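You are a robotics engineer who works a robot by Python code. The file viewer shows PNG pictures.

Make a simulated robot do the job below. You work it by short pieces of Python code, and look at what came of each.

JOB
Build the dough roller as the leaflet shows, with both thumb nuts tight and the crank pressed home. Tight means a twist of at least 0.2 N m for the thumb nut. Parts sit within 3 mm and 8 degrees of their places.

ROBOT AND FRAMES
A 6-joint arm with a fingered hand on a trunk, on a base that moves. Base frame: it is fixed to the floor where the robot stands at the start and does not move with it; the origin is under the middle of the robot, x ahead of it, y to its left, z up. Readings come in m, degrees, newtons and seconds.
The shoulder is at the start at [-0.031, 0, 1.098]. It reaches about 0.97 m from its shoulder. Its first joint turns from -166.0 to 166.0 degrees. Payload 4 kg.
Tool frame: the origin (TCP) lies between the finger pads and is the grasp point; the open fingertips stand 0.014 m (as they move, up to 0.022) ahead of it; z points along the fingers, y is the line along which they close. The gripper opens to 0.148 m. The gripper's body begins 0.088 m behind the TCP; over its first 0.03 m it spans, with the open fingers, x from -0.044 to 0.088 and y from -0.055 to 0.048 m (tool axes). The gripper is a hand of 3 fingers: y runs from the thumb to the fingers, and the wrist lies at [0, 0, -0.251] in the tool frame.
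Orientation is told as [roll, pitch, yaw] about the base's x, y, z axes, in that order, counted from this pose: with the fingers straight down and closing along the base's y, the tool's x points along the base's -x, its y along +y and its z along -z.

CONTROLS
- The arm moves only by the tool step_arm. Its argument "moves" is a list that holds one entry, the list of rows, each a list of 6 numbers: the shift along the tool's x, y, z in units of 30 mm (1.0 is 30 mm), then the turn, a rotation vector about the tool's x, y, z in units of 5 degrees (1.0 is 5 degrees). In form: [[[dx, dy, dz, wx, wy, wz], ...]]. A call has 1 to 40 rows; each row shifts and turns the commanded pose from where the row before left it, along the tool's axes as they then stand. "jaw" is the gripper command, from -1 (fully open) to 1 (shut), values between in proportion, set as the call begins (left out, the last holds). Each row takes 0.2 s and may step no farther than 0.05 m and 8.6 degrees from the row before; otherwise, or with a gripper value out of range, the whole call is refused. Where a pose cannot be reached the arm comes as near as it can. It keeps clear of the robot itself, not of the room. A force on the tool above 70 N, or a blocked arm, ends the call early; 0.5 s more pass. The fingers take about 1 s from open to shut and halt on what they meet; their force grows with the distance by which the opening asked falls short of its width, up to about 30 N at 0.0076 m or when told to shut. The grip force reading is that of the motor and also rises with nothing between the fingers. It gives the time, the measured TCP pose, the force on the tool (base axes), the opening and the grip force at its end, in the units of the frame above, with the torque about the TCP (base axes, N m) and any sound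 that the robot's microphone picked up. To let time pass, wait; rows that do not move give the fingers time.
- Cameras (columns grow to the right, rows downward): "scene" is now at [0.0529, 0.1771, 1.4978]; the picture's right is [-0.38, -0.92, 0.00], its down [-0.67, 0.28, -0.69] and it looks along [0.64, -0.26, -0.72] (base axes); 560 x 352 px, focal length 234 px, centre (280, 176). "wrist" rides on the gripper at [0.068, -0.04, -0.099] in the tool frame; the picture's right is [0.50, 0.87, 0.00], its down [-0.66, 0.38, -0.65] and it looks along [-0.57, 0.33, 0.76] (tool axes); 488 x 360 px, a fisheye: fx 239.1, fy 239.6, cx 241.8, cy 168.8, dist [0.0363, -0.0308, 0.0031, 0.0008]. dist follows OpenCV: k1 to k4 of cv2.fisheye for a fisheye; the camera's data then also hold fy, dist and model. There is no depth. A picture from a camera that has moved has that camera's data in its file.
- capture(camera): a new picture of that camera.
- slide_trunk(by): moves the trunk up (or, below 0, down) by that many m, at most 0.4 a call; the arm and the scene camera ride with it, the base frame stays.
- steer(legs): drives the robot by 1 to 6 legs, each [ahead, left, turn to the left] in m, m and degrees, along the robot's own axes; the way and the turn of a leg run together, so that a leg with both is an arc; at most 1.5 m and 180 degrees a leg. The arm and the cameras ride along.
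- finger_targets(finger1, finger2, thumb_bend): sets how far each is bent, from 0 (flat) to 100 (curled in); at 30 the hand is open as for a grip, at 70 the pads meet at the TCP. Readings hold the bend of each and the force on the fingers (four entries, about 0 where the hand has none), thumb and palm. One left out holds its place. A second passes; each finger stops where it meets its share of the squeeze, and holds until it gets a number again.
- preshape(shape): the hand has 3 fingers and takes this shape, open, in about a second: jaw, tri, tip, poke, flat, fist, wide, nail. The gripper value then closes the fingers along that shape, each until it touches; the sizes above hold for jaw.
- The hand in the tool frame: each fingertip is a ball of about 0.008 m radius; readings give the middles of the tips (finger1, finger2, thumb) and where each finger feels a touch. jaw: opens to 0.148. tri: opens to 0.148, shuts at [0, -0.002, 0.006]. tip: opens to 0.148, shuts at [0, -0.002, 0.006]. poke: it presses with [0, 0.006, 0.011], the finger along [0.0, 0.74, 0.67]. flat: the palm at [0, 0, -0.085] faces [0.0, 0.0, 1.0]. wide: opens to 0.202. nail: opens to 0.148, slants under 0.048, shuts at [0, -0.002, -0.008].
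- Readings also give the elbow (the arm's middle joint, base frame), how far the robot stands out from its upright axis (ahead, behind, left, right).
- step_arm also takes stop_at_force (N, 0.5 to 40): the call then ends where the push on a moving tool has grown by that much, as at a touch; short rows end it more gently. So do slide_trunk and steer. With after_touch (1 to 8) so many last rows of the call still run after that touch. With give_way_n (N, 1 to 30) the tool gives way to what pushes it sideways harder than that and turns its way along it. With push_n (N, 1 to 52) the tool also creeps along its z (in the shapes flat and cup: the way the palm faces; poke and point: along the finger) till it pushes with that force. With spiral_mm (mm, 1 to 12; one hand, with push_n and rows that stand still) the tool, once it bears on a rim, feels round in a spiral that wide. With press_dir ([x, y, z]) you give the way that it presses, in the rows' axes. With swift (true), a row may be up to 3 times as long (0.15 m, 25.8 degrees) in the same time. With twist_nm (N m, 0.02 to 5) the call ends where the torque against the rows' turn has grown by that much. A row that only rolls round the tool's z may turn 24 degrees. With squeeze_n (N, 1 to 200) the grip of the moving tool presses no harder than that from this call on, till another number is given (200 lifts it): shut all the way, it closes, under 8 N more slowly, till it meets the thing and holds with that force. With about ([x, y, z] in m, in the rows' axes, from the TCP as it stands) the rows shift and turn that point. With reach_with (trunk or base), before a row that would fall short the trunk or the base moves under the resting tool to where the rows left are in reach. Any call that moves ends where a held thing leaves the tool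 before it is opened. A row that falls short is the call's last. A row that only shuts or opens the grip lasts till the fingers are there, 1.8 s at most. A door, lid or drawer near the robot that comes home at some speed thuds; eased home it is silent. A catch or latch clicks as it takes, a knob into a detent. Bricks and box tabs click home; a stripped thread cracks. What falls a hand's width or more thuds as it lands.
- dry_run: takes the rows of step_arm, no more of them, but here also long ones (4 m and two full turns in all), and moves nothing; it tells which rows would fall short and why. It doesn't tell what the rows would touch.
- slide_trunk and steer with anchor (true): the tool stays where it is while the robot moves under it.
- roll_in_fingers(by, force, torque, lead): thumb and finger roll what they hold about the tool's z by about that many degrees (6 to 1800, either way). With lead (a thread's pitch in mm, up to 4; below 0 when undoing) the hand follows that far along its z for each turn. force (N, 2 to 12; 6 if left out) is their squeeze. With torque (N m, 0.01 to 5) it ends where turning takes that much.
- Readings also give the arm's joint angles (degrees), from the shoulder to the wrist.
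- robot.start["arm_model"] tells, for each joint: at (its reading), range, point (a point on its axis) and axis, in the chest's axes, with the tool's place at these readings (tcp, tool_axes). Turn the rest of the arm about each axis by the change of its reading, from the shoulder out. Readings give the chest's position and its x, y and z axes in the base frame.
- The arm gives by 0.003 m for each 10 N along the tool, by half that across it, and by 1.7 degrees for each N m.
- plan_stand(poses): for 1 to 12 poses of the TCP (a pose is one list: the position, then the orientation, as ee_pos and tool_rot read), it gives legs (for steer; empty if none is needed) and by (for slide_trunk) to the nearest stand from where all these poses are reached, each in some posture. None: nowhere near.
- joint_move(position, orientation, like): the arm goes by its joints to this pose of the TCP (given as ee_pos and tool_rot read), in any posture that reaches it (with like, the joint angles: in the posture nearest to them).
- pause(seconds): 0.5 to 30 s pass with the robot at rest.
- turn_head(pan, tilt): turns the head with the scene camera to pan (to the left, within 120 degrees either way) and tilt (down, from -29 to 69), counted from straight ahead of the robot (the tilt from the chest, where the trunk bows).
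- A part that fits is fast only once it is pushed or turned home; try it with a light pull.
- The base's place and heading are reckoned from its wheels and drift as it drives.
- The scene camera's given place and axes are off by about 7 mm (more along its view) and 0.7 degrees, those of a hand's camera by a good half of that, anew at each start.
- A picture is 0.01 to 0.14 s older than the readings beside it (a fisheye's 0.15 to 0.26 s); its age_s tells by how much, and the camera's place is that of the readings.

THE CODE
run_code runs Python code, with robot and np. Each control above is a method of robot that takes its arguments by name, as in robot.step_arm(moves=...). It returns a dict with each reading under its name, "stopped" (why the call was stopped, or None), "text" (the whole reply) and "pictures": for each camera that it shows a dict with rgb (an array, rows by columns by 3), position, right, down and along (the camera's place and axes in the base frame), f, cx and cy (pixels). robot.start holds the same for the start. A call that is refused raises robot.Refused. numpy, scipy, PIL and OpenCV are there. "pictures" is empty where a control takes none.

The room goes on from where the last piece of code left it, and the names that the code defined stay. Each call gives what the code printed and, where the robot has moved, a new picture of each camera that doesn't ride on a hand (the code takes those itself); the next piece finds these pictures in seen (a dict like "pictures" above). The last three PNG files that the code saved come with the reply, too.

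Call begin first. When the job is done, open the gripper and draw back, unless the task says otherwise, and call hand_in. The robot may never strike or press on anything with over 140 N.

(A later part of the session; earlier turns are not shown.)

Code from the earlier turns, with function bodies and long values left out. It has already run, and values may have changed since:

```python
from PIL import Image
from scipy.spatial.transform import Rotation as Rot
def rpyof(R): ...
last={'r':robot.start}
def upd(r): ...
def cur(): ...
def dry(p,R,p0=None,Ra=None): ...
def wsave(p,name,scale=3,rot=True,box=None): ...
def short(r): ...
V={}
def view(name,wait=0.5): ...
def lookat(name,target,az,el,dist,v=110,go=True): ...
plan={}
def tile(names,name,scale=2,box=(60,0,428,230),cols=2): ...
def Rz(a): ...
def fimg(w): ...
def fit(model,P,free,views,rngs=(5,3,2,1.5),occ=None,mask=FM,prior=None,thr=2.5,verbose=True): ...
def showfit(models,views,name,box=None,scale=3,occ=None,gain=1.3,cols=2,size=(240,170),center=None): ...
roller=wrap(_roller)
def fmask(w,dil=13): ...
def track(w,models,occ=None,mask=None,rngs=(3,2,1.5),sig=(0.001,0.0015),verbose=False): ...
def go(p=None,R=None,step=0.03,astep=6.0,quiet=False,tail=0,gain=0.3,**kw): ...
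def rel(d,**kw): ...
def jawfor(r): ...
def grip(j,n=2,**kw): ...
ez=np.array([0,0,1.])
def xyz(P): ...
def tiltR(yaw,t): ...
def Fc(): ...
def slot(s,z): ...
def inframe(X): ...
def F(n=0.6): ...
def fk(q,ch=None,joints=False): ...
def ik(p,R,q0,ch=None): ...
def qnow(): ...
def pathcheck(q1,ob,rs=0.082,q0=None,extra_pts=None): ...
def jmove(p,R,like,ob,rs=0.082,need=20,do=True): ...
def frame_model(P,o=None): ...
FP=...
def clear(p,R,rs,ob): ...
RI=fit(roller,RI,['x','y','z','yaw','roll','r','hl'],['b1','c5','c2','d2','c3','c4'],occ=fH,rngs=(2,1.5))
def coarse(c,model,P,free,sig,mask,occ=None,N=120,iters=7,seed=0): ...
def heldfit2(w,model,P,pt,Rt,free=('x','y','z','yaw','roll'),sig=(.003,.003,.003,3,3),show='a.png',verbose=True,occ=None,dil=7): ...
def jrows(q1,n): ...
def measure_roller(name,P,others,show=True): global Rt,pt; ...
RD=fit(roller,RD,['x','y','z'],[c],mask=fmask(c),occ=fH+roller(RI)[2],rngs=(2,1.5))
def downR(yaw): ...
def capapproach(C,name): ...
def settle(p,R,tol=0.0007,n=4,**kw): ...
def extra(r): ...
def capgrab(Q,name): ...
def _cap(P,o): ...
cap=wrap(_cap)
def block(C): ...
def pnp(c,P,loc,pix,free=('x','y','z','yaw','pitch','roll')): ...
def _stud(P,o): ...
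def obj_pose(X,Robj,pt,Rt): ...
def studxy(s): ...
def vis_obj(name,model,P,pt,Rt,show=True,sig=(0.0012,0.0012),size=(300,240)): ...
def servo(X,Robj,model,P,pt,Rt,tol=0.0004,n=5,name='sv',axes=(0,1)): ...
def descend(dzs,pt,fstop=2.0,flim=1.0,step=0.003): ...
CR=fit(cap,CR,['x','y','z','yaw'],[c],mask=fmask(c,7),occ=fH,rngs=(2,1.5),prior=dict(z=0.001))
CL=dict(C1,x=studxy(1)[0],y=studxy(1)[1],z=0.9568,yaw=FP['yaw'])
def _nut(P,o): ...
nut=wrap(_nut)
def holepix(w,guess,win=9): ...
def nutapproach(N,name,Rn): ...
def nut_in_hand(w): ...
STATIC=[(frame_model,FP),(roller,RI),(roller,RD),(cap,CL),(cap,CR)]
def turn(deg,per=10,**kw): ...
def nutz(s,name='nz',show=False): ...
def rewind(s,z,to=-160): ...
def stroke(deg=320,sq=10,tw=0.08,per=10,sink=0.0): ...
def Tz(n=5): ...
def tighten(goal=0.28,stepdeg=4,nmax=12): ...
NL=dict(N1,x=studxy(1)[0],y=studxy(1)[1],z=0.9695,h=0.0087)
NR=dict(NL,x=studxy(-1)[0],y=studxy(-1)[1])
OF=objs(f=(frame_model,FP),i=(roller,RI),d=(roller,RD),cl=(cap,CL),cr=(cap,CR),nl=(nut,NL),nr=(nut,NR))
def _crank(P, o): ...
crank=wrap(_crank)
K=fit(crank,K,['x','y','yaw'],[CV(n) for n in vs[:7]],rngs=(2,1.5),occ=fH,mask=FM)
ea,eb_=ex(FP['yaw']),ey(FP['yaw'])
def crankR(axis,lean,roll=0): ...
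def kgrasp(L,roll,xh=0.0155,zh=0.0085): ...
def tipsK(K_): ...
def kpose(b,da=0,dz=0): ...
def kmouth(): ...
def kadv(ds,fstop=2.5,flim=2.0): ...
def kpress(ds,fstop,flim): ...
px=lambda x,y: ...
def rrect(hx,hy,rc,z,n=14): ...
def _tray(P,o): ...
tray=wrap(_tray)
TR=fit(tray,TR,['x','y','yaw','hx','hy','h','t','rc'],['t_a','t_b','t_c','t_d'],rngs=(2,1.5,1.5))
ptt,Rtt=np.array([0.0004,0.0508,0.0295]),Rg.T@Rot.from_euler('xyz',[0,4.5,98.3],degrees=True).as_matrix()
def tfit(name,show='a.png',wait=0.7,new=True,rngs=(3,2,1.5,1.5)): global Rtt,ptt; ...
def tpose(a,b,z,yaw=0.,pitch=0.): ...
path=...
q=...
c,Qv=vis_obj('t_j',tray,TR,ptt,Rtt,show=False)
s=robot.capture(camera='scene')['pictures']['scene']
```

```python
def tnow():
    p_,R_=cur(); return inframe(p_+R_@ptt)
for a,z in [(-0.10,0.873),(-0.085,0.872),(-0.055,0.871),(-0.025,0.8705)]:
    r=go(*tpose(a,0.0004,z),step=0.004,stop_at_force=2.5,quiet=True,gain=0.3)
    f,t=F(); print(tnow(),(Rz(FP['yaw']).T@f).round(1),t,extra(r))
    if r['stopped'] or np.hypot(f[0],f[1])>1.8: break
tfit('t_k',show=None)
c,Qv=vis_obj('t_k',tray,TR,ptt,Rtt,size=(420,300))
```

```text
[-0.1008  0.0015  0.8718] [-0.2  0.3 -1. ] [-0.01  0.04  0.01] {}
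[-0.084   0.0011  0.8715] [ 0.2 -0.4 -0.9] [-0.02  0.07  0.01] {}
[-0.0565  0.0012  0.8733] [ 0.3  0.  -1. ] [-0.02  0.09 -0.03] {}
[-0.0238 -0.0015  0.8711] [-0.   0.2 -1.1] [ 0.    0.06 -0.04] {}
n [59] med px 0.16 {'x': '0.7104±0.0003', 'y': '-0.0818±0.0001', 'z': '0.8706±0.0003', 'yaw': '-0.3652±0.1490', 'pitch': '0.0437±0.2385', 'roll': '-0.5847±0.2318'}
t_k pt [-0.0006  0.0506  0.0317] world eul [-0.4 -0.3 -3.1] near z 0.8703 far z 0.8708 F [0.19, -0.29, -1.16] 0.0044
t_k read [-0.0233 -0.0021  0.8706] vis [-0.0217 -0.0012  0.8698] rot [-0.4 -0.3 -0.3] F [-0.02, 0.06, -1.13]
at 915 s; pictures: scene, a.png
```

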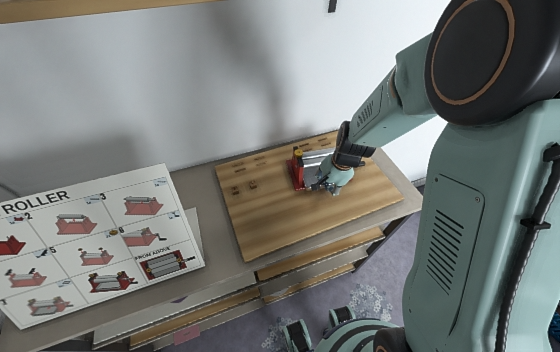

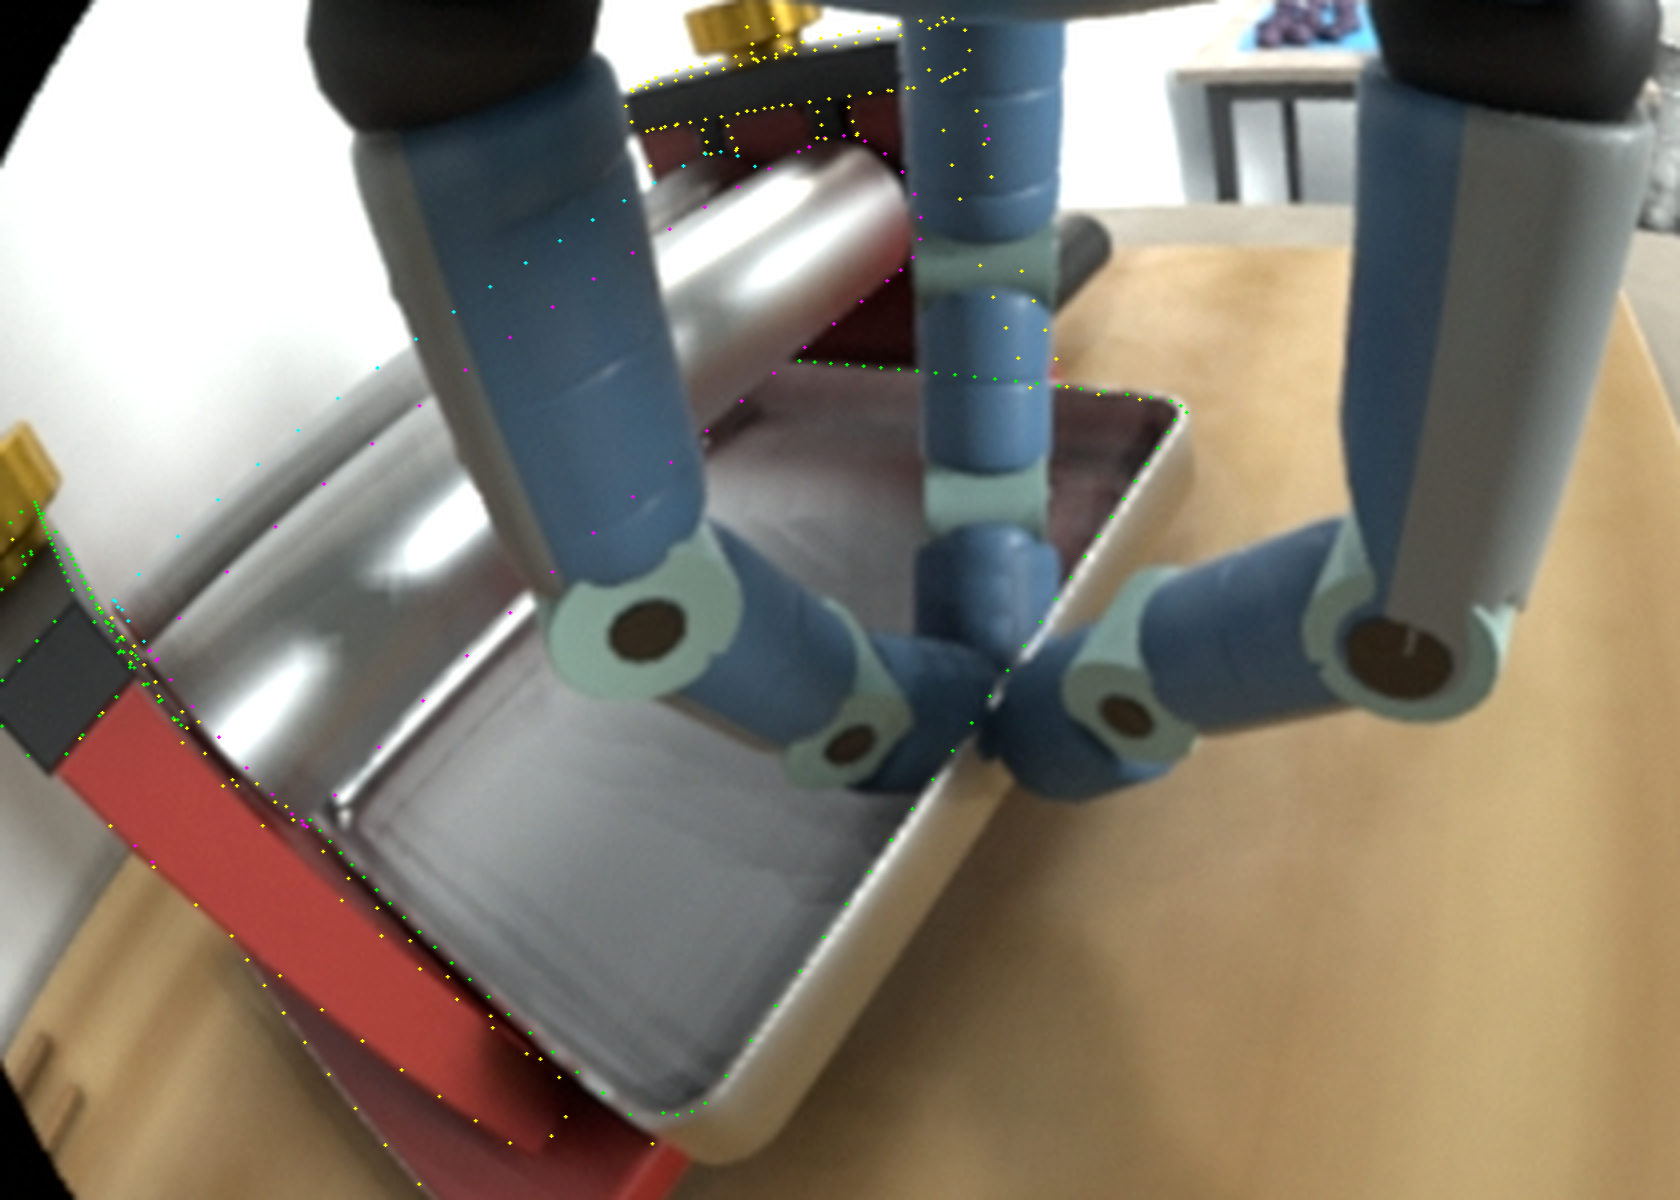

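```python
settle(*tpose(-0.018,-0.0004,0.8705),step=0.003,stop_at_force=2.5,tol=0.0005)
c,Qv=vis_obj('t_k',tray,TR,ptt,Rtt,show=False)
descend([0.0015,0.001,0.001,0.001],ptt,fstop=2.5,flim=0.0)
c,Qv=vis_obj('t_k',tray,TR,ptt,Rtt,show=False)
print(clear(*cur(),0.018,OF))
```

```text
settle err [ 0.  -1.4  0.8] [12.6, 1.3, -92.8] [-0.3, -0.2, -0.6]
t_k read [-0.0179 -0.0017  0.8713] vis [-0.0172 -0.0014  0.871 ] rot [0.1 0.  0. ] F [-0.14, 0.39, -1.04]
[-0.0176 -0.0018  0.8695] [ 0.42 -0.13 -1.23] [-0.01  0.06  0.02] 0.0044 [None, None, [0.0004, -0.0052, 0.0052]]
[-0.0192 -0.0008  0.8687] [ 0.25 -0.1  -0.94] [ 0.01  0.05 -0.03] 0.0044 [None, None, [0.0, -0.0051, 0.0051]]
[-0.0175 -0.0015  0.8679] [ 0.21  0.06 -0.88] [0.01 0.03 0.01] 0.0043 [None, None, [-0.0002, -0.0054, 0.0035]]
[-0.0173 -0.0005  0.8667] [ 0.1   0.12 -0.69] [-0.02 -0.03 -0.01] 0.0043 [None, None, [0.0, -0.0044, 0.0038]]
t_k read [-0.0174 -0.0005  0.8667] vis [-0.0169 -0.0005  0.8662] rot [ 0.  -0.3  0.1] F [0.17, -0.11, -0.34]
{'f': (4.4, 29), 'i': (46.7, 19), 'd': (14.3, 19), 'cl': (24.0, 4), 'cr': (23.2, 19), 'nl': (49.1, 4), 'nr': (48.7, 19), 'board': 11.9, 'wall': 226.2}
at 923 s; pictures: scene
```

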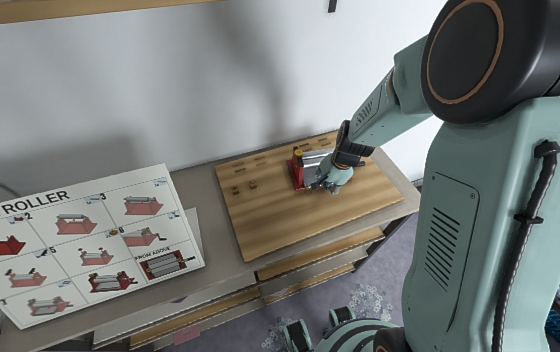

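```python
tfit('t_l',show=None); print(tnow())
descend([0.001],ptt,fstop=2.5,flim=0.0)
grip(jawfor(0.019),5); print(F(),last['r'].get('touch'))
r=rel([0,0,0.022]-ea*0.002,step=0.004,stop_at_force=2.5)
w=view('t_m'); fimg(w)
TF=dict(TR); X=Fc()+ea*-0.017; TF.update(x=X[0],y=X[1],z=0.868,yaw=FP['yaw'])
c=track(w,STATIC,occ=tray(TF)[2],sig=(0.0012,0.0012),rngs=(3,2,1.5))
occS=sum([m(P)[2] for m,P in STATIC],[])
TF=fit(tray,TF,['x','y','yaw'],[c],rngs=(4,2.5,1.5),mask=fmask(w,5),occ=occS); print(inframe(xyz(TF)),TF['yaw']-FP['yaw'])
showfit([(tray,TF)]+STATIC,[c],'a.png',box=(100,20,488,300),scale=3,cols=1,gain=1.2)
```

```text
n [59] med px 0.13 {'x': '0.7164±0.0003', 'y': '-0.0809±0.0001', 'z': '0.8675±0.0002', 'yaw': '-0.3764±0.1334', 'pitch': '-0.5295±0.2348', 'roll': '-0.1359±0.2000'}
t_l pt [-0.001   0.0508  0.0309] world eul [-0.1 -0.8 -3.1] near z 0.8667 far z 0.8684 F [0.17, -0.17, -0.39] 0.0043
[-0.0174 -0.001   0.8675]
[-0.017  -0.0018  0.8656] [ 0.    0.38 -0.64] [0.   0.03 0.02] 0.0043 [None, None, [-0.0009, -0.0059, 0.0042]]
grip t 927.0 pos [0.6605, -0.0784, 0.8845] rot [12.9, 1.2, -92.8] F [0.3, -0.5, -0.7] T [-0.01, 0.0, 0.01] w 0.0218 gf 0.0 ff [0.0, 0.1, 0.0, 0.0, 0.0, 0.0]  
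   tips [[0.0168, 0.01, 0.0066], [-0.017, 0.0102, 0.0056], [0.0001, -0.0187, 0.0068]]
(array([ 0.01,  0.21, -0.13]), array([0.02, 0.  , 0.04])) None
go err[0.5 1.  0.9] t 929.2 pos [0.6582, -0.0769, 0.9081] rot [12.9, 1.2, -92.8] F [-0.4, 0.5, -0.3] T [0.02, -0.01, -0.01] w 0.0218 gf 0.0 ff [0.0, 0.0, 0.0, 0.0, 0.1, 0.0]  
n [57] med px 0.31 {'x': '0.7184±0.0001', 'y': '-0.0816±0.0001', 'yaw': '-2.8928±0.1645'}
[-0.0153 -0.0015  0.868 ] -0.0890844804512505
at 930 s; pictures: scene, a.png
```

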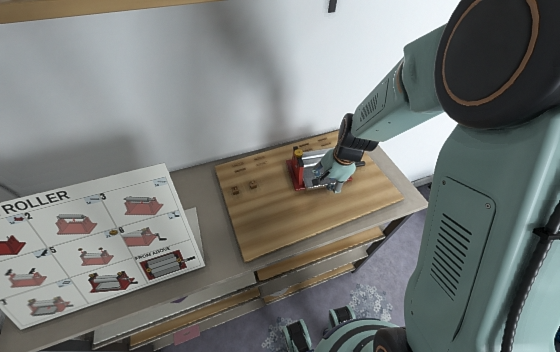

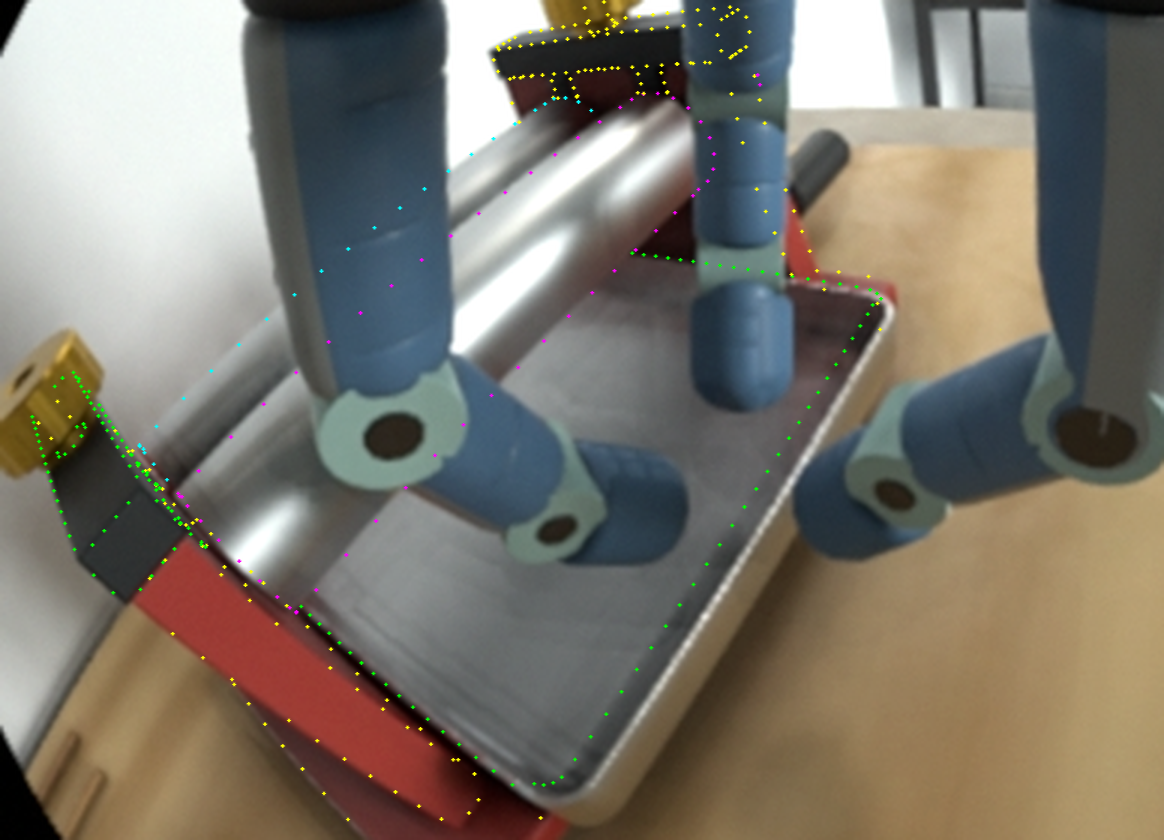

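```python
Rp=tiltR(FP['yaw'],14)
P_=lambda a,z,b=-0.0008: Fc()+ea*a+eb_*b+ez*z
print(clear(P_(-0.078,0.8825),Rp,0.019,OF))
go(P_(-0.11,0.91),Rp,step=0.012); settle(P_(-0.106,0.8825),Rp,step=0.006)
def ftip():
    p_,R_=cur(); return np.array([inframe(p_+R_@np.array(t)) for t in last['r']['fingertips'][:2]]).mean(0)
print(ftip())
for a in (-0.092,-0.086,-0.083,-0.081,-0.079,-0.077,-0.075):
    r=go(P_(a,0.8825),Rp,step=0.003,stop_at_force=3.0,quiet=True,gain=0.1); e=extra(r)
    f,t=F(); f=Rz(FP['yaw']).T@f; print(ftip(),f.round(1),last['r']['finger forces'],e)
    if r['stopped'] or f[0]<-2.2: break
w=view('t_n'); wsave(w,'a.png',3,box=(100,20,488,300))
```

```text
{'f': (1.7, 14), 'i': (51.3, 4), 'd': (18.7, 19), 'cl': (27.7, 4), 'cr': (26.9, 19), 'nl': (54.4, 4), 'nr': (53.6, 19), 'board': 7.5, 'wall': 230.8}
go err[-1.1 -0.9 -0.5] t 930.7 pos [0.6228, -0.0771, 0.9095] rot [14.0, -0.3, -92.9] F [-0.4, 0.7, 0.8] T [0.0, 0.03, 0.02] w 0.0218 gf 0.1 ff [0.0, 0.0, 0.1, 0.0, 0.0, 0.1]  
settle err [-0.1 -0.6  1. ] [13.9, -0.2, -92.9] [-0.4, 0.5, 0.0]
[-0.0948 -0.0015  0.88  ]
[-0.0812 -0.0012  0.8786] [-0.5 -0.3  0. ] [0.2, 0.1, 0.0, 0.0, 0.1, 0.0] {}
[-0.0753 -0.0002  0.8781] [-0.1 -0.1 -0.1] [0.0, 0.1, 0.1, 0.1, 0.0, 0.1] {}
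[-0.0728 -0.0016  0.8792] [-0.   0.2  0.1] [0.2, 0.0, 0.0, 0.1, 0.0, 0.0] {}
[-0.0711 -0.0022  0.8774] [-1.3  0.2  0.7] [1.0, 0.4, 0.0, 0.0, 0.0, 0.1] {}
[-0.0708 -0.0014  0.878 ] [-3.6  0.4  1. ] [1.7, 2.2, 0.0, 0.0, 0.0, 0.1] {}
at 942 s; pictures: scene, a.png
```

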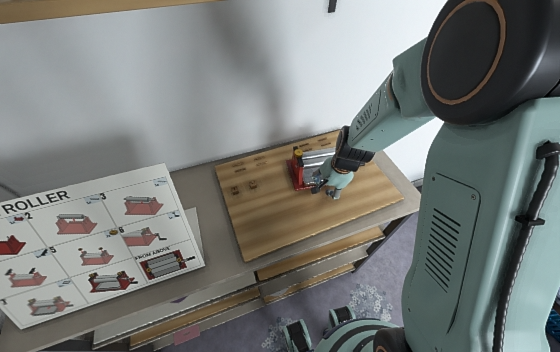

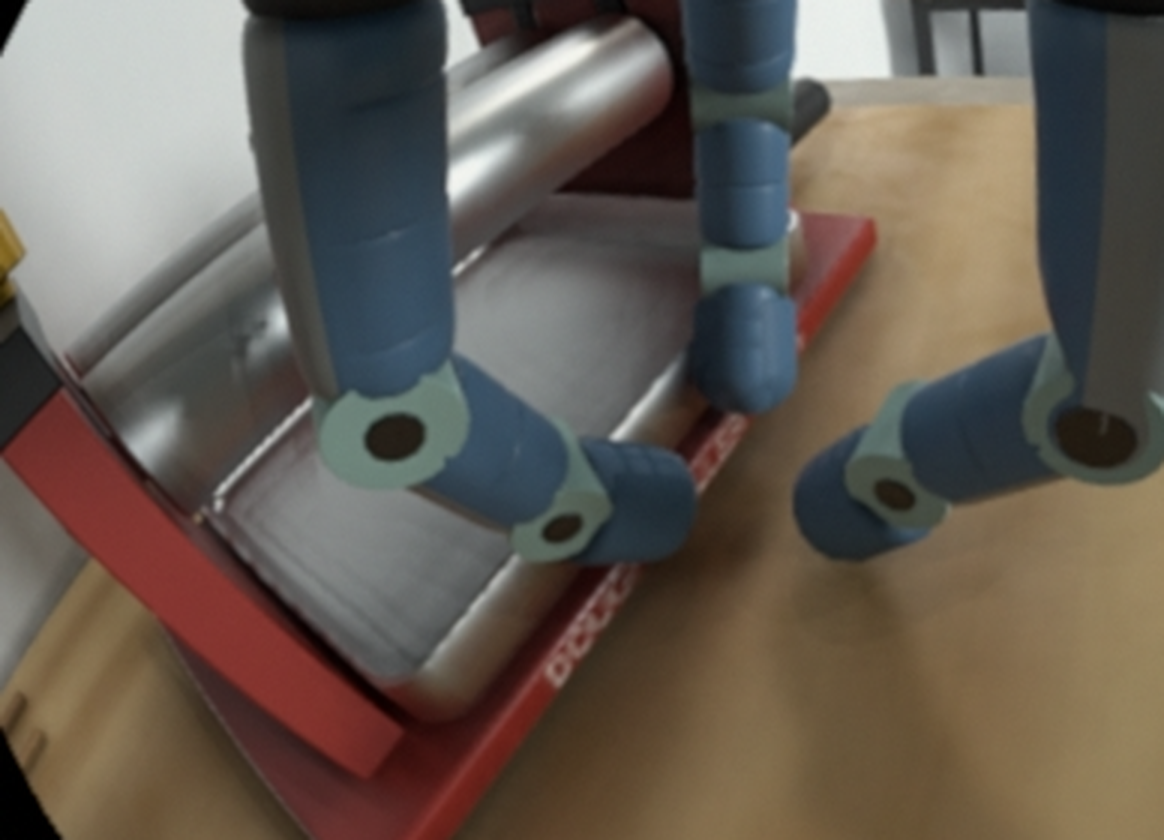

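```python
go(P_(-0.10,0.8845),Rp,step=0.008); go(P_(-0.125,0.99),Rp,step=0.025)
grip(-1,5,squeeze_n=200)
for n in ('c2','d2','c3','c4'):
    print(n,plan[n][0],clear(*plan[n],0.082,OF),dry(*plan[n]).split('\n')[0])
```

```text
go err[ 0.7 -0.9 -0.3] t 942.9 pos [0.6346, -0.0776, 0.8842] rot [13.9, 0.2, -92.9] F [-0.6, 0.0, -0.3] T [0.0, 0.0, 0.02] w 0.0214 gf 0.1 ff [0.1, 0.0, 0.0, 0.1, 0.0, 0.1]  
go err[-0.7  2.2 -1.2] t 944.4 pos [0.6082, -0.0733, 0.9888] rot [14.0, 0.1, -92.8] F [-0.2, 0.5, 0.7] T [-0.01, -0.01, 0.01] w 0.0214 gf 0.0 ff [0.0, 0.1, 0.1, 0.1, 0.1, 0.0]  
grip t 946.5 pos [0.6084, -0.0732, 0.9885] rot [14.0, 0.2, -92.8] F [0.3, 0.0, 0.5] T [0.01, -0.01, 0.0] w 0.1476 gf 0.1 ff [0.1, 0.1, 0.1, 0.0, 0.1, 0.1]  
   tips [[0.0707, 0.0411, 0.006], [-0.0717, 0.0412, 0.0052], [0.0004, -0.0824, 0.0065]]
c2 [ 0.6256 -0.0066  0.9951] {'f': (74.6, 14), 'i': (114.3, 29), 'd': (92.4, 14), 'cl': (72.5, 14), 'cr': (127.6, 29), 'nl': (85.0, 29), 'nr': (124.0, 29), 'board': 99.2, 'wall': 227.2} every row is in reach
d2 [ 0.6486 -0.0728  0.9906] {'f': (60.7, 14), 'i': (96.6, 29), 'd': (74.3, 14), 'cl': (59.8, 14), 'cr': (65.4, 44), 'nl': (86.7, 14), 'nr': (89.3, 29), 'board': 94.2, 'wall': 195.7} would fall short: row 3, 4 (row 3: the arm can't take that pose from this posture; short by 0.003 m and 5.0 degrees; another posture of the arm reaches the last pose; with reach_with the robot looks for a place from which the rows are in reach)
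c3 [ 0.6339 -0.1659  0.9951] {'f': (74.2, 44), 'i': (104.5, 44), 'd': (64.9, 44), 'cl': (135.2, 29), 'cr': (70.8, 44), 'nl': (129.9, 29), 'nr': (77.2, 29), 'board': 99.2, 'wall': 228.2} would fall short: row 6 (row 6: joint 6 at its end (1 is at the shoulder); short by 0.016 m and 18.0 degrees; another posture of the arm reaches the last pose; with reach_with the robot looks for a place from which the rows are in reach)
c4 [ 0.7103 -0.219   0.9993] {'f': (70.3, 29), 'i': (91.5, 44), 'd': (82.0, 14), 'cl': (160.6, 29), 'cr': (79.0, 14), 'nl': (149.2, 29), 'nr': (69.5, 29), 'board': 103.4, 'wall': 147.3} would fall short: row 7, 8 (row 7: joint 6 at its end (1 is at the shoulder); short by 0.014 m and 13.0 degrees; another posture of the arm reaches the last pose; with reach_with the robot looks for a place from which the rows are in reach)
at 947 s; pictures: scene
```

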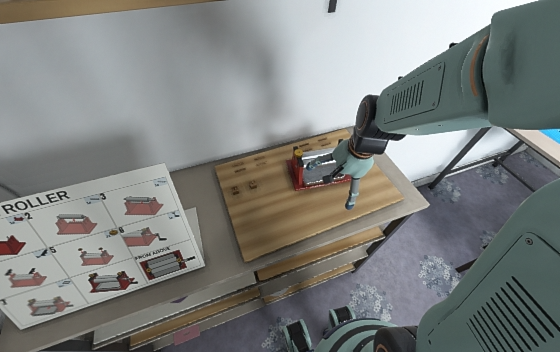

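```python
Tg=Fc()+ez*0.91
plan['v_f']=lookat('v_f',Tg,-3,42,0.25,v=165)
plan['v_r']=lookat('v_r',Tg-eb_*0.05,55,48,0.24,v=150)
for n in ('v_f','a1','a3','v_r'):
    p,R=plan[n]; cl=clear(p,R,0.082,OF); t=dry(p,R).split('\n')[0]; print(n,p,cl,t)
    if t!='every row is in reach' or min(v[0] for v in cl.values() if isinstance(v,tuple))<20: continue
    if n=='a1': go([0.66,-0.08,1.025],R,step=0.03,quiet=True)
    go(p,R,step=0.025,astep=7,quiet=True); view('z_'+n,0.7)
tile([k for k in V if k.startswith('z_')],'a.png',scale=2.2,box=(60,10,428,290))
```

```text
v_f [ 0.6391 -0.0769  0.9916] [  4.  -7. -33.] tipz [0.98  0.998 0.979] wall 0.211 wrist [ 0.6  -0.07  1.24] every row is in reach
v_r [ 0.6902 -0.1914  0.999 ] [ 3. -5. 25.] tipz [0.989 1.002 0.989] wall 0.199 wrist [ 0.68 -0.21  1.25] every row is in reach
v_f [ 0.6391 -0.0769  0.9916] {'f': (70.4, 29), 'i': (52.6, 29), 'd': (47.6, 29), 'cl': (72.7, 29), 'cr': (71.2, 29), 'nl': (62.7, 29), 'nr': (60.5, 29), 'board': 115.5, 'wall': 188.3} every row is in reach
a1 [ 0.7234 -0.0761  1.0135] {'f': (49.0, 44), 'i': (77.9, 44), 'd': (61.4, 44), 'cl': (40.6, 14), 'cr': (39.2, 44), 'nl': (45.3, 14), 'nr': (40.8, 44), 'board': 140.8, 'wall': 103.3} every row is in reach
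a3 [ 0.7126 -0.129   1.0197] {'f': (48.5, 44), 'i': (74.7, 44), 'd': (69.7, 44), 'cl': (86.5, 29), 'cr': (52.9, 44), 'nl': (79.1, 29), 'nr': (40.4, 44), 'board': 140.0, 'wall': 138.8} every row is in reach
v_r [ 0.6902 -0.1914  0.999 ] {'f': (36.7, 29), 'i': (51.9, 29), 'd': (54.5, 29), 'cl': (111.7, 29), 'cr': (43.1, 29), 'nl': (102.1, 29), 'nr': (29.4, 29), 'board': 124.5, 'wall': 175.4} every row is in reach
at 956 s; pictures: scene, a.png
```

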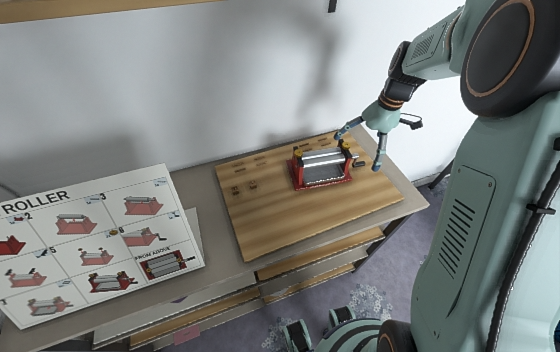

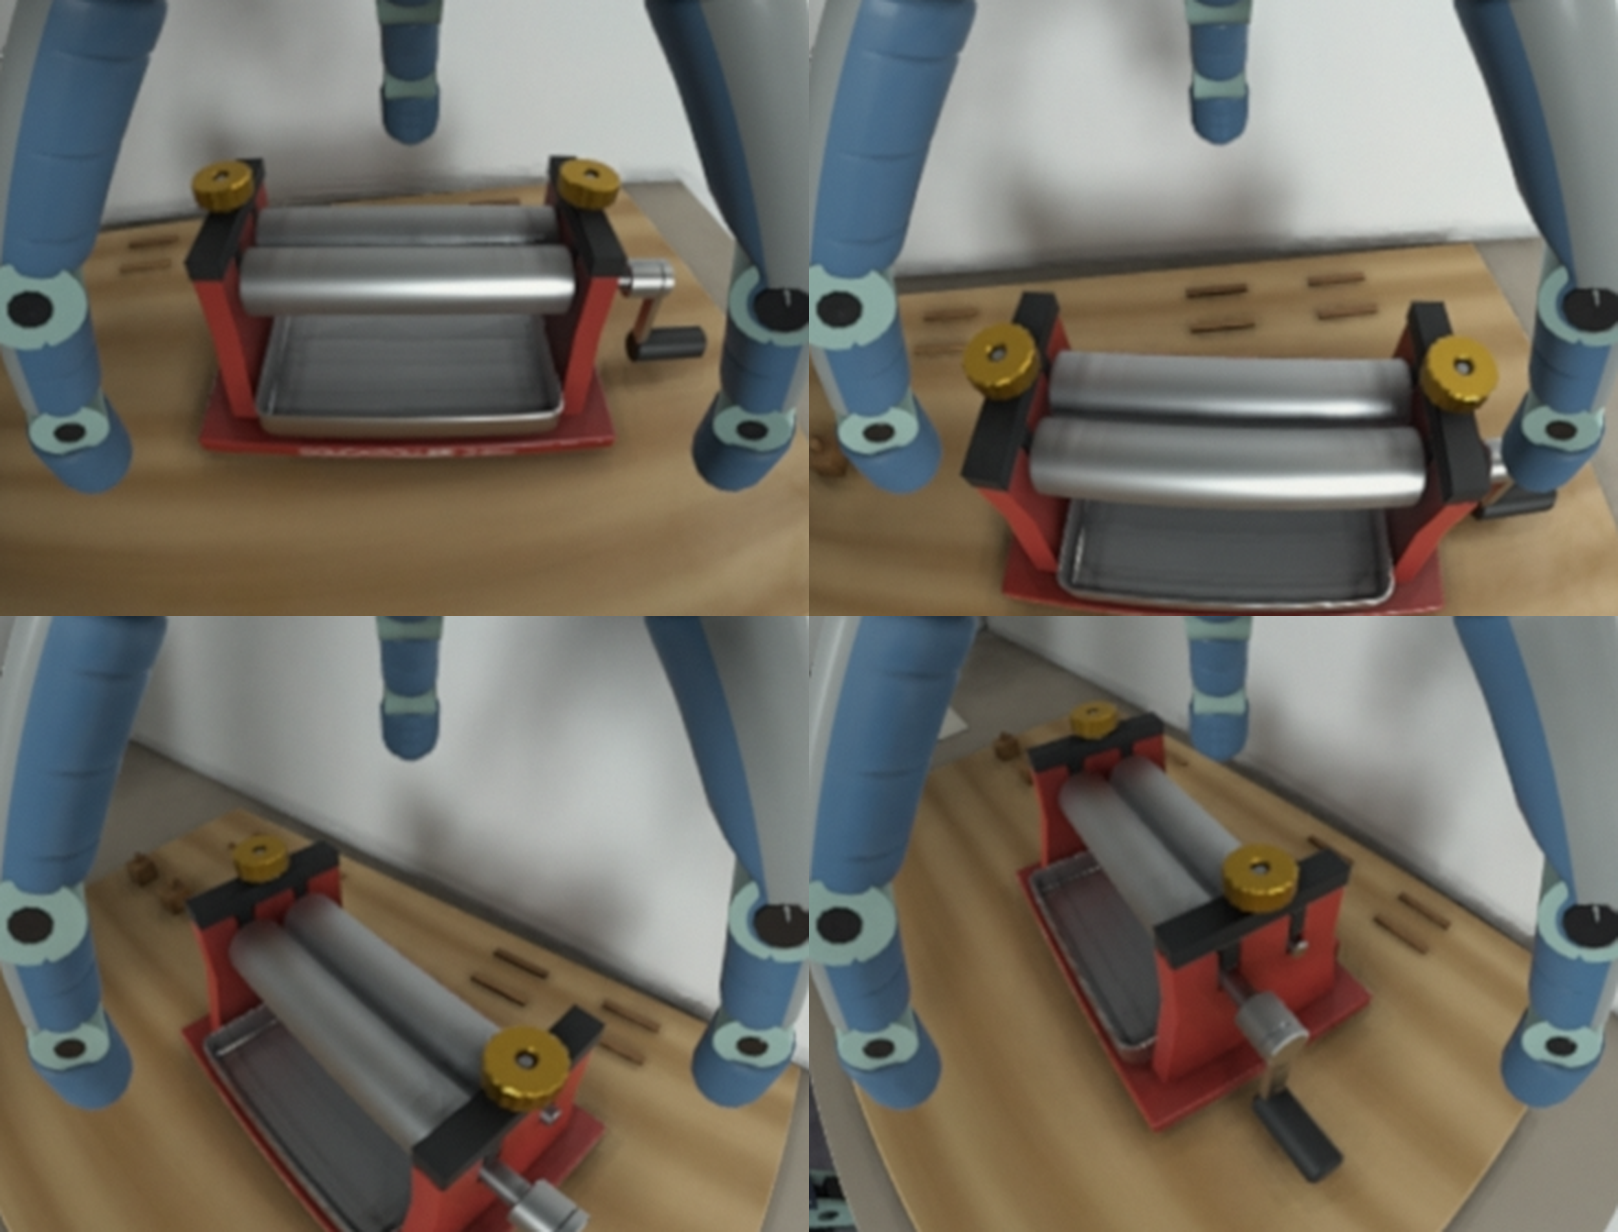

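```python
names=['z_v_f','z_a1','z_a3','z_v_r']
X=Fc()+ea*-0.002; TF.update(x=X[0],y=X[1],z=0.868,yaw=FP['yaw'],pitch=0.,roll=0.)
KF=dict(K); X=slot(-1,0.925)-eb_*0.1225; KF.update(x=X[0],y=X[1],z=X[2],yaw=FP['yaw']+90,roll=90.,pitch=0.)
cams=[]
for n in names:
    w=V[n]; fimg(w); cams.append(track(w,STATIC,occ=tray(TF)[2]+crank(KF)[2],sig=(0.0015,0.0015),rngs=(3,2,1.5),verbose=True))
TF=fit(tray,TF,['x','y','z','yaw'],cams,rngs=(2.5,1.5,1.5),occ=occS); print('tray',inframe(xyz(TF)),TF['yaw']-FP['yaw'])
KF=fit(crank,KF,['x','y','z','yaw','pitch','roll'],cams,rngs=(4,2.5,1.5),occ=occS); print('crank',inframe(xyz(KF)),KF['yaw']-FP['yaw'],KF['pitch'],KF['roll'])
for nm,P0 in (('front',RD),('rear',RI)):
    Q=fit(roller,P0,['x','y','z'],cams,rngs=(3,2,1.5),occ=frame_model(FP)[2]+cap(CL)[2]+cap(CR)[2]+crank(KF)[2],verbose=False); print(nm,inframe(xyz(Q)))
for nm,P0 in (('capL',CL),('capR',CR)):
    Q=fit(cap,P0,['x','y','z','yaw'],cams,rngs=(2,1.5),occ=frame_model(FP)[2]+nut(NL)[2]+nut(NR)[2],verbose=False); print(nm,inframe(xyz(Q)),Q['yaw']-FP['yaw'],inframe(xyz(P0)))
showfit([(tray,TF),(crank,KF)]+STATIC,[cams[0],cams[3]],'a.png',size=(260,230),scale=3,cols=2,gain=1.2,center=Fc()+ez*0.9-eb_*0.02)
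import glob,os; print(sorted(glob.glob('*.png'),key=os.path.getmtime)[:30], [k for k in V][:20])
```

```text
track n 339 med 0.40 vis-read mm [-1.032   0.4309 -0.1463] deg [-0.3063  0.041   0.0962]
track n 337 med 0.47 vis-read mm [-0.3314 -0.0219 -1.8931] deg [-0.013  -0.016   0.2949]
track n 323 med 0.39 vis-read mm [-0.2967  0.1972 -2.0307] deg [-0.6625  0.01    0.0103]
track n 340 med 0.36 vis-read mm [-1.5281 -1.8309  0.0578] deg [-0.1984  0.0839 -0.0224]
n [58, 50, 42, 44] med px 0.23 {'x': '0.7316±0.0001', 'y': '-0.0813±0.0002', 'z': '0.8672±0.0002', 'yaw': '-2.7388±0.0928'}
tray [-0.0022 -0.0006  0.8672] 0.06491654896183396
n [101, 30, 33, 103] med px 0.34 {'x': '0.7118±0.0002', 'y': '-0.2021±0.0001', 'z': '0.9249±0.0002', 'yaw': '87.1060±0.3864', 'pitch': '0.0821±0.2527', 'roll': '92.6143±0.2937'}
crank [-0.0161 -0.1223  0.9249] 89.90975554314525 0.08207432482474038 92.61428222234397
front [-0.0158 -0.0002  0.9247]
rear [ 0.0162 -0.0005  0.925 ]
capL [-0.0005  0.0777  0.9569] -0.311846360643798 [-0.      0.078   0.9568]
capR [-0.0004 -0.0785  0.9568] -0.13165492400394863 [-0.0003 -0.0784  0.9568]
['c.png', 'w.png', 't_c.png', 't_a.png', 't_b.png', 'b.png', 's.png', 'a.png'] ['a0', 'a5', 'a2', 'a1', 'a3', 'a4', 'a7', 'a6', 'a9', 'a10', 'a8', 'f0.3', 'f0.8', 'tip', 'nail', 't0', 't1', 't2', 't3', 't4']
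at 956 s; pictures: a.png
```

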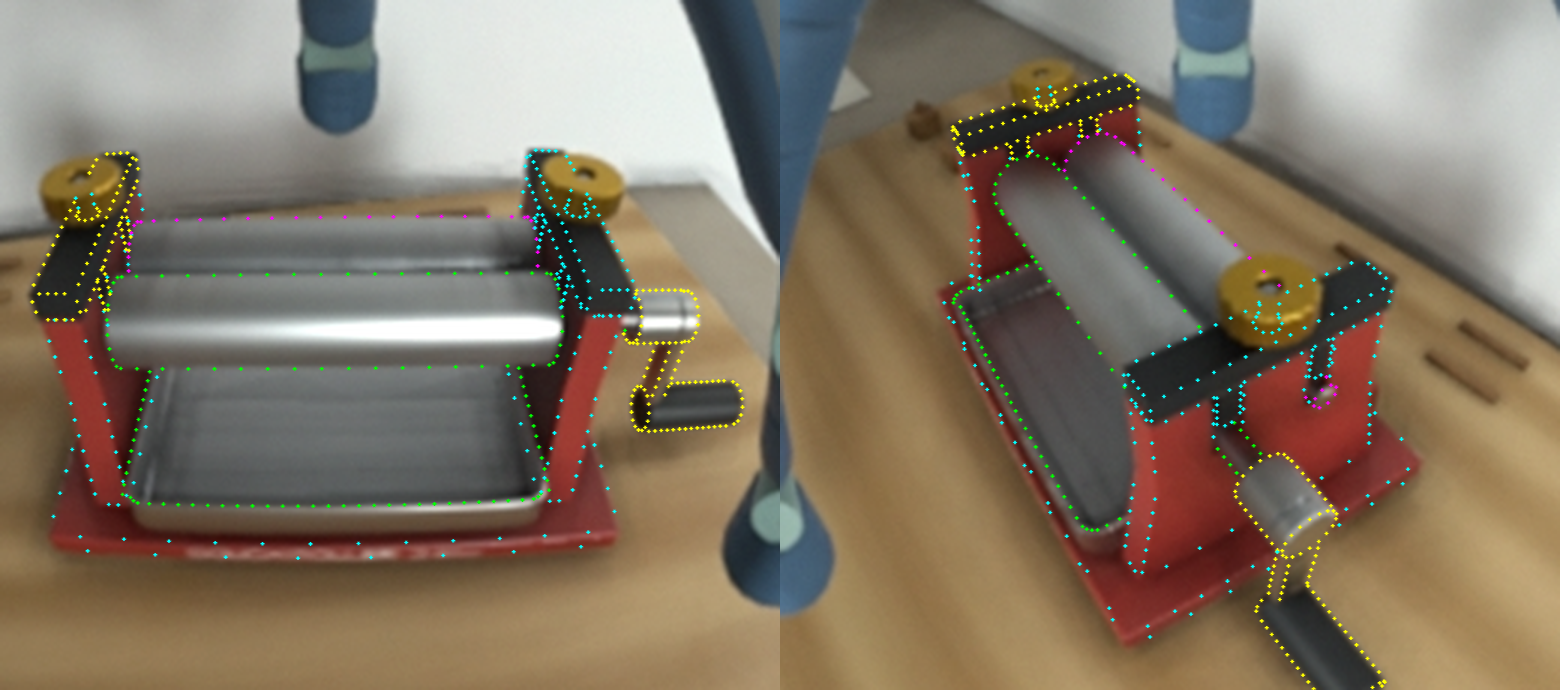

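```python
plan['v_b']=lookat('v_b',Fc()+ea*0.055+ez*0.885-eb_*0.04,100,55,0.26,v=150)
p,R=plan['v_b']; cl=clear(p,R,0.082,OF); q,e=ik(p,R,qnow()); print(cl,q,e)
if min(v[0] for v in cl.values() if isinstance(v,tuple))>20 and cl['wall']>30 and p[2]<1.035 and dry(p,R).startswith('every'):
    rel([0,0,0.02],quiet=True); go(p,R,step=0.02,astep=6); w=view('z_b',0.7); wsave(w,'a.png',4,box=(110,50,380,270))
    go([0.69,-0.19,1.02],downR(20),step=0.025,astep=7,quiet=True)
go([0.56,-0.2,1.04],downR(0),step=0.03,astep=7)
go([0.50,-0.28,1.06],downR(0),step=0.03)
upd(robot.pause(seconds=2))
s=robot.capture(camera='scene')['pictures']['scene']; Image.fromarray(s['rgb']).resize((1680,1056),Image.LANCZOS).save('s.png'); print(last['r']['gripper_width'])
```

```text
v_b [ 0.8006 -0.1955  0.9986] [-1.  1. 70.] tipz [0.993 0.991 0.993] wall 0.068 wrist [ 0.8  -0.19  1.25] would fall short: row 3 (row 3: joint 6 at its end (1 is at the shoulder); short by 0.017 m and 8.0 degrees; no clear posture reaches the last pose from here; it does with the base 0.071 m ahead and 0.071 to the left; it does with the tool turned by [-14.0, -6.0, 0.0] degrees about the base axes; with reach_with the robot looks for a place from which the rows are in reach)
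{'f': (52.3, 29), 'i': (50.7, 29), 'd': (71.3, 29), 'cl': (98.4, 29), 'cr': (45.2, 29), 'nl': (100.2, 29), 'nr': (52.6, 29), 'board': 126.3, 'wall': 42.4} [  16.8   35.9    0.    66.9   -2.    67.7 -172. ] 17.81
go err[ 0.5  3.1 -0.5] t 957.7 pos [0.5605, -0.1969, 1.0395] rot [-0.4, -0.1, -0.1] F [0.0, 0.5, 0.0] T [0.01, 0.02, -0.01] w 0.1476 gf 0.1 ff [0.1, 0.1, 0.0, 0.0, 0.0, 0.1]  
go err[-1.2  0.1  1. ] t 959.0 pos [0.4988, -0.2799, 1.061] rot [0.1, -0.3, -0.1] F [-0.7, -0.1, 0.0] T [0.01, 0.01, 0.01] w 0.1476 gf 0.1 ff [0.1, 0.1, 0.0, 0.0, 0.1, 0.0]  
0.1476
at 961 s; pictures: scene, s.png
```

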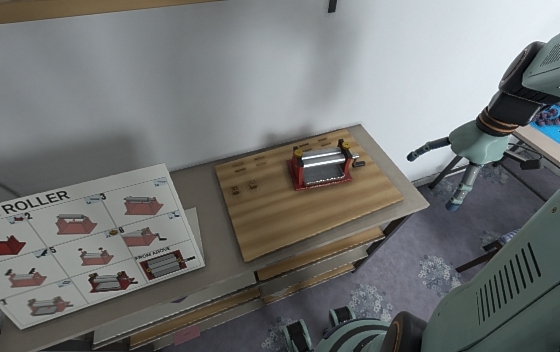

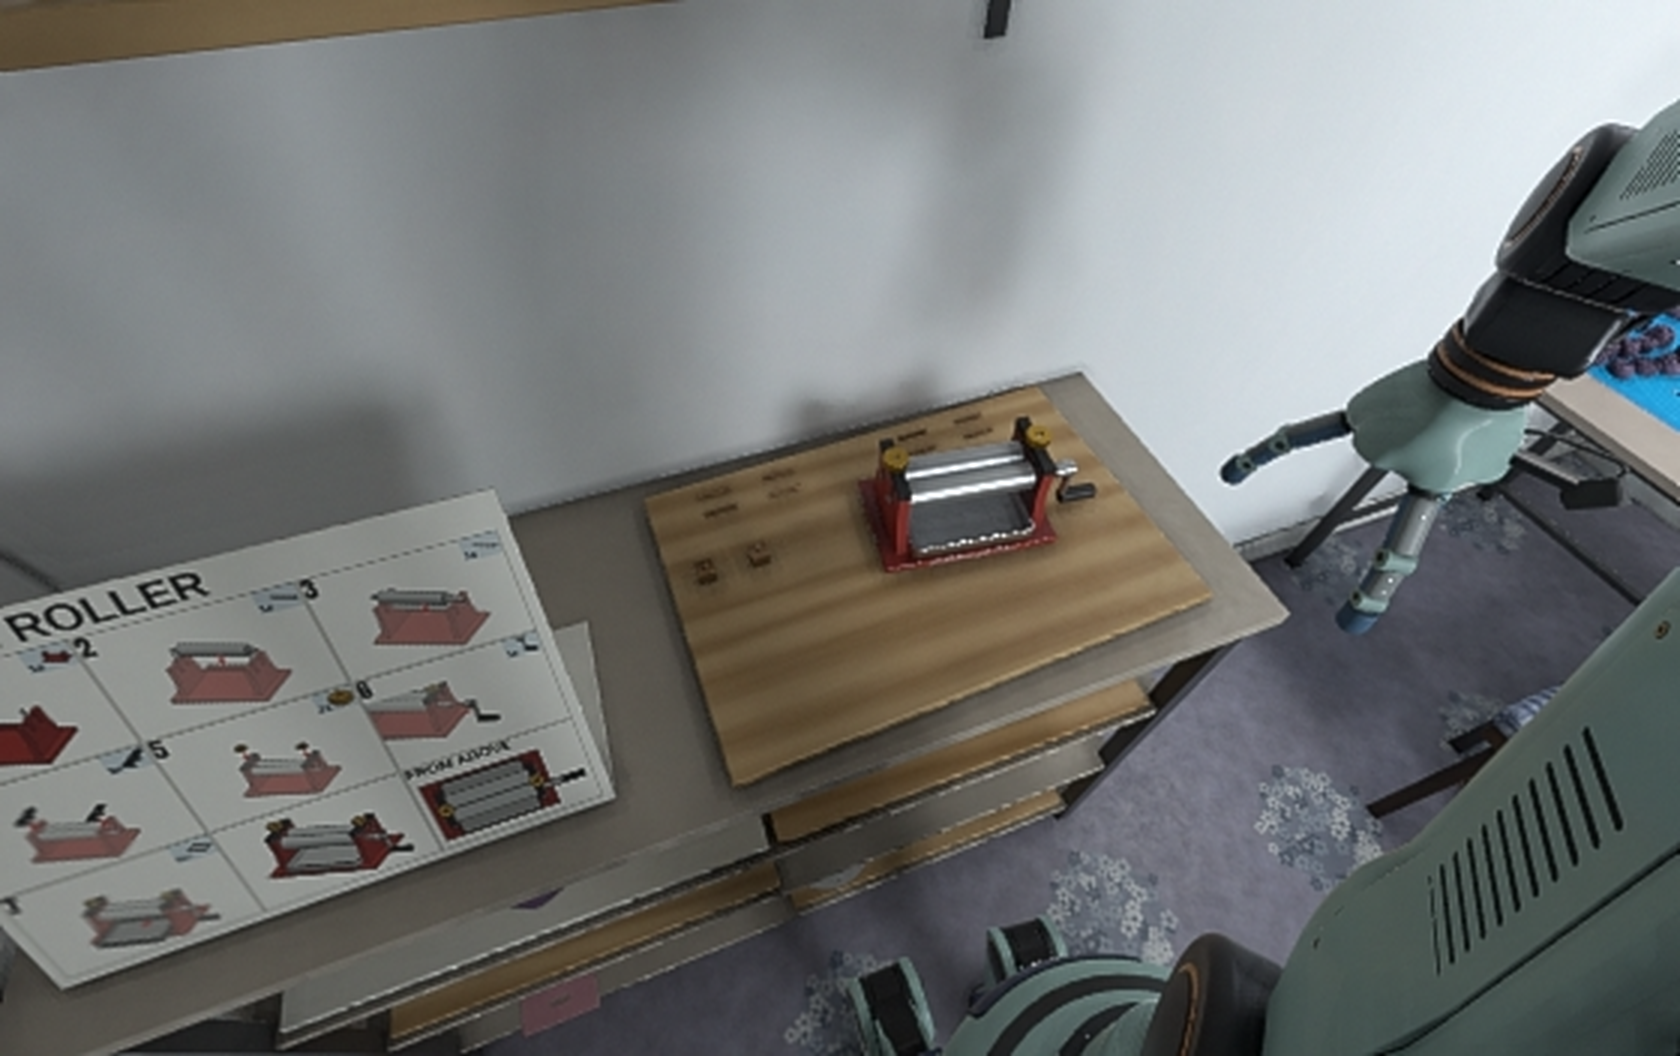

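Request:
hand_in()

```text
Handed in.
```

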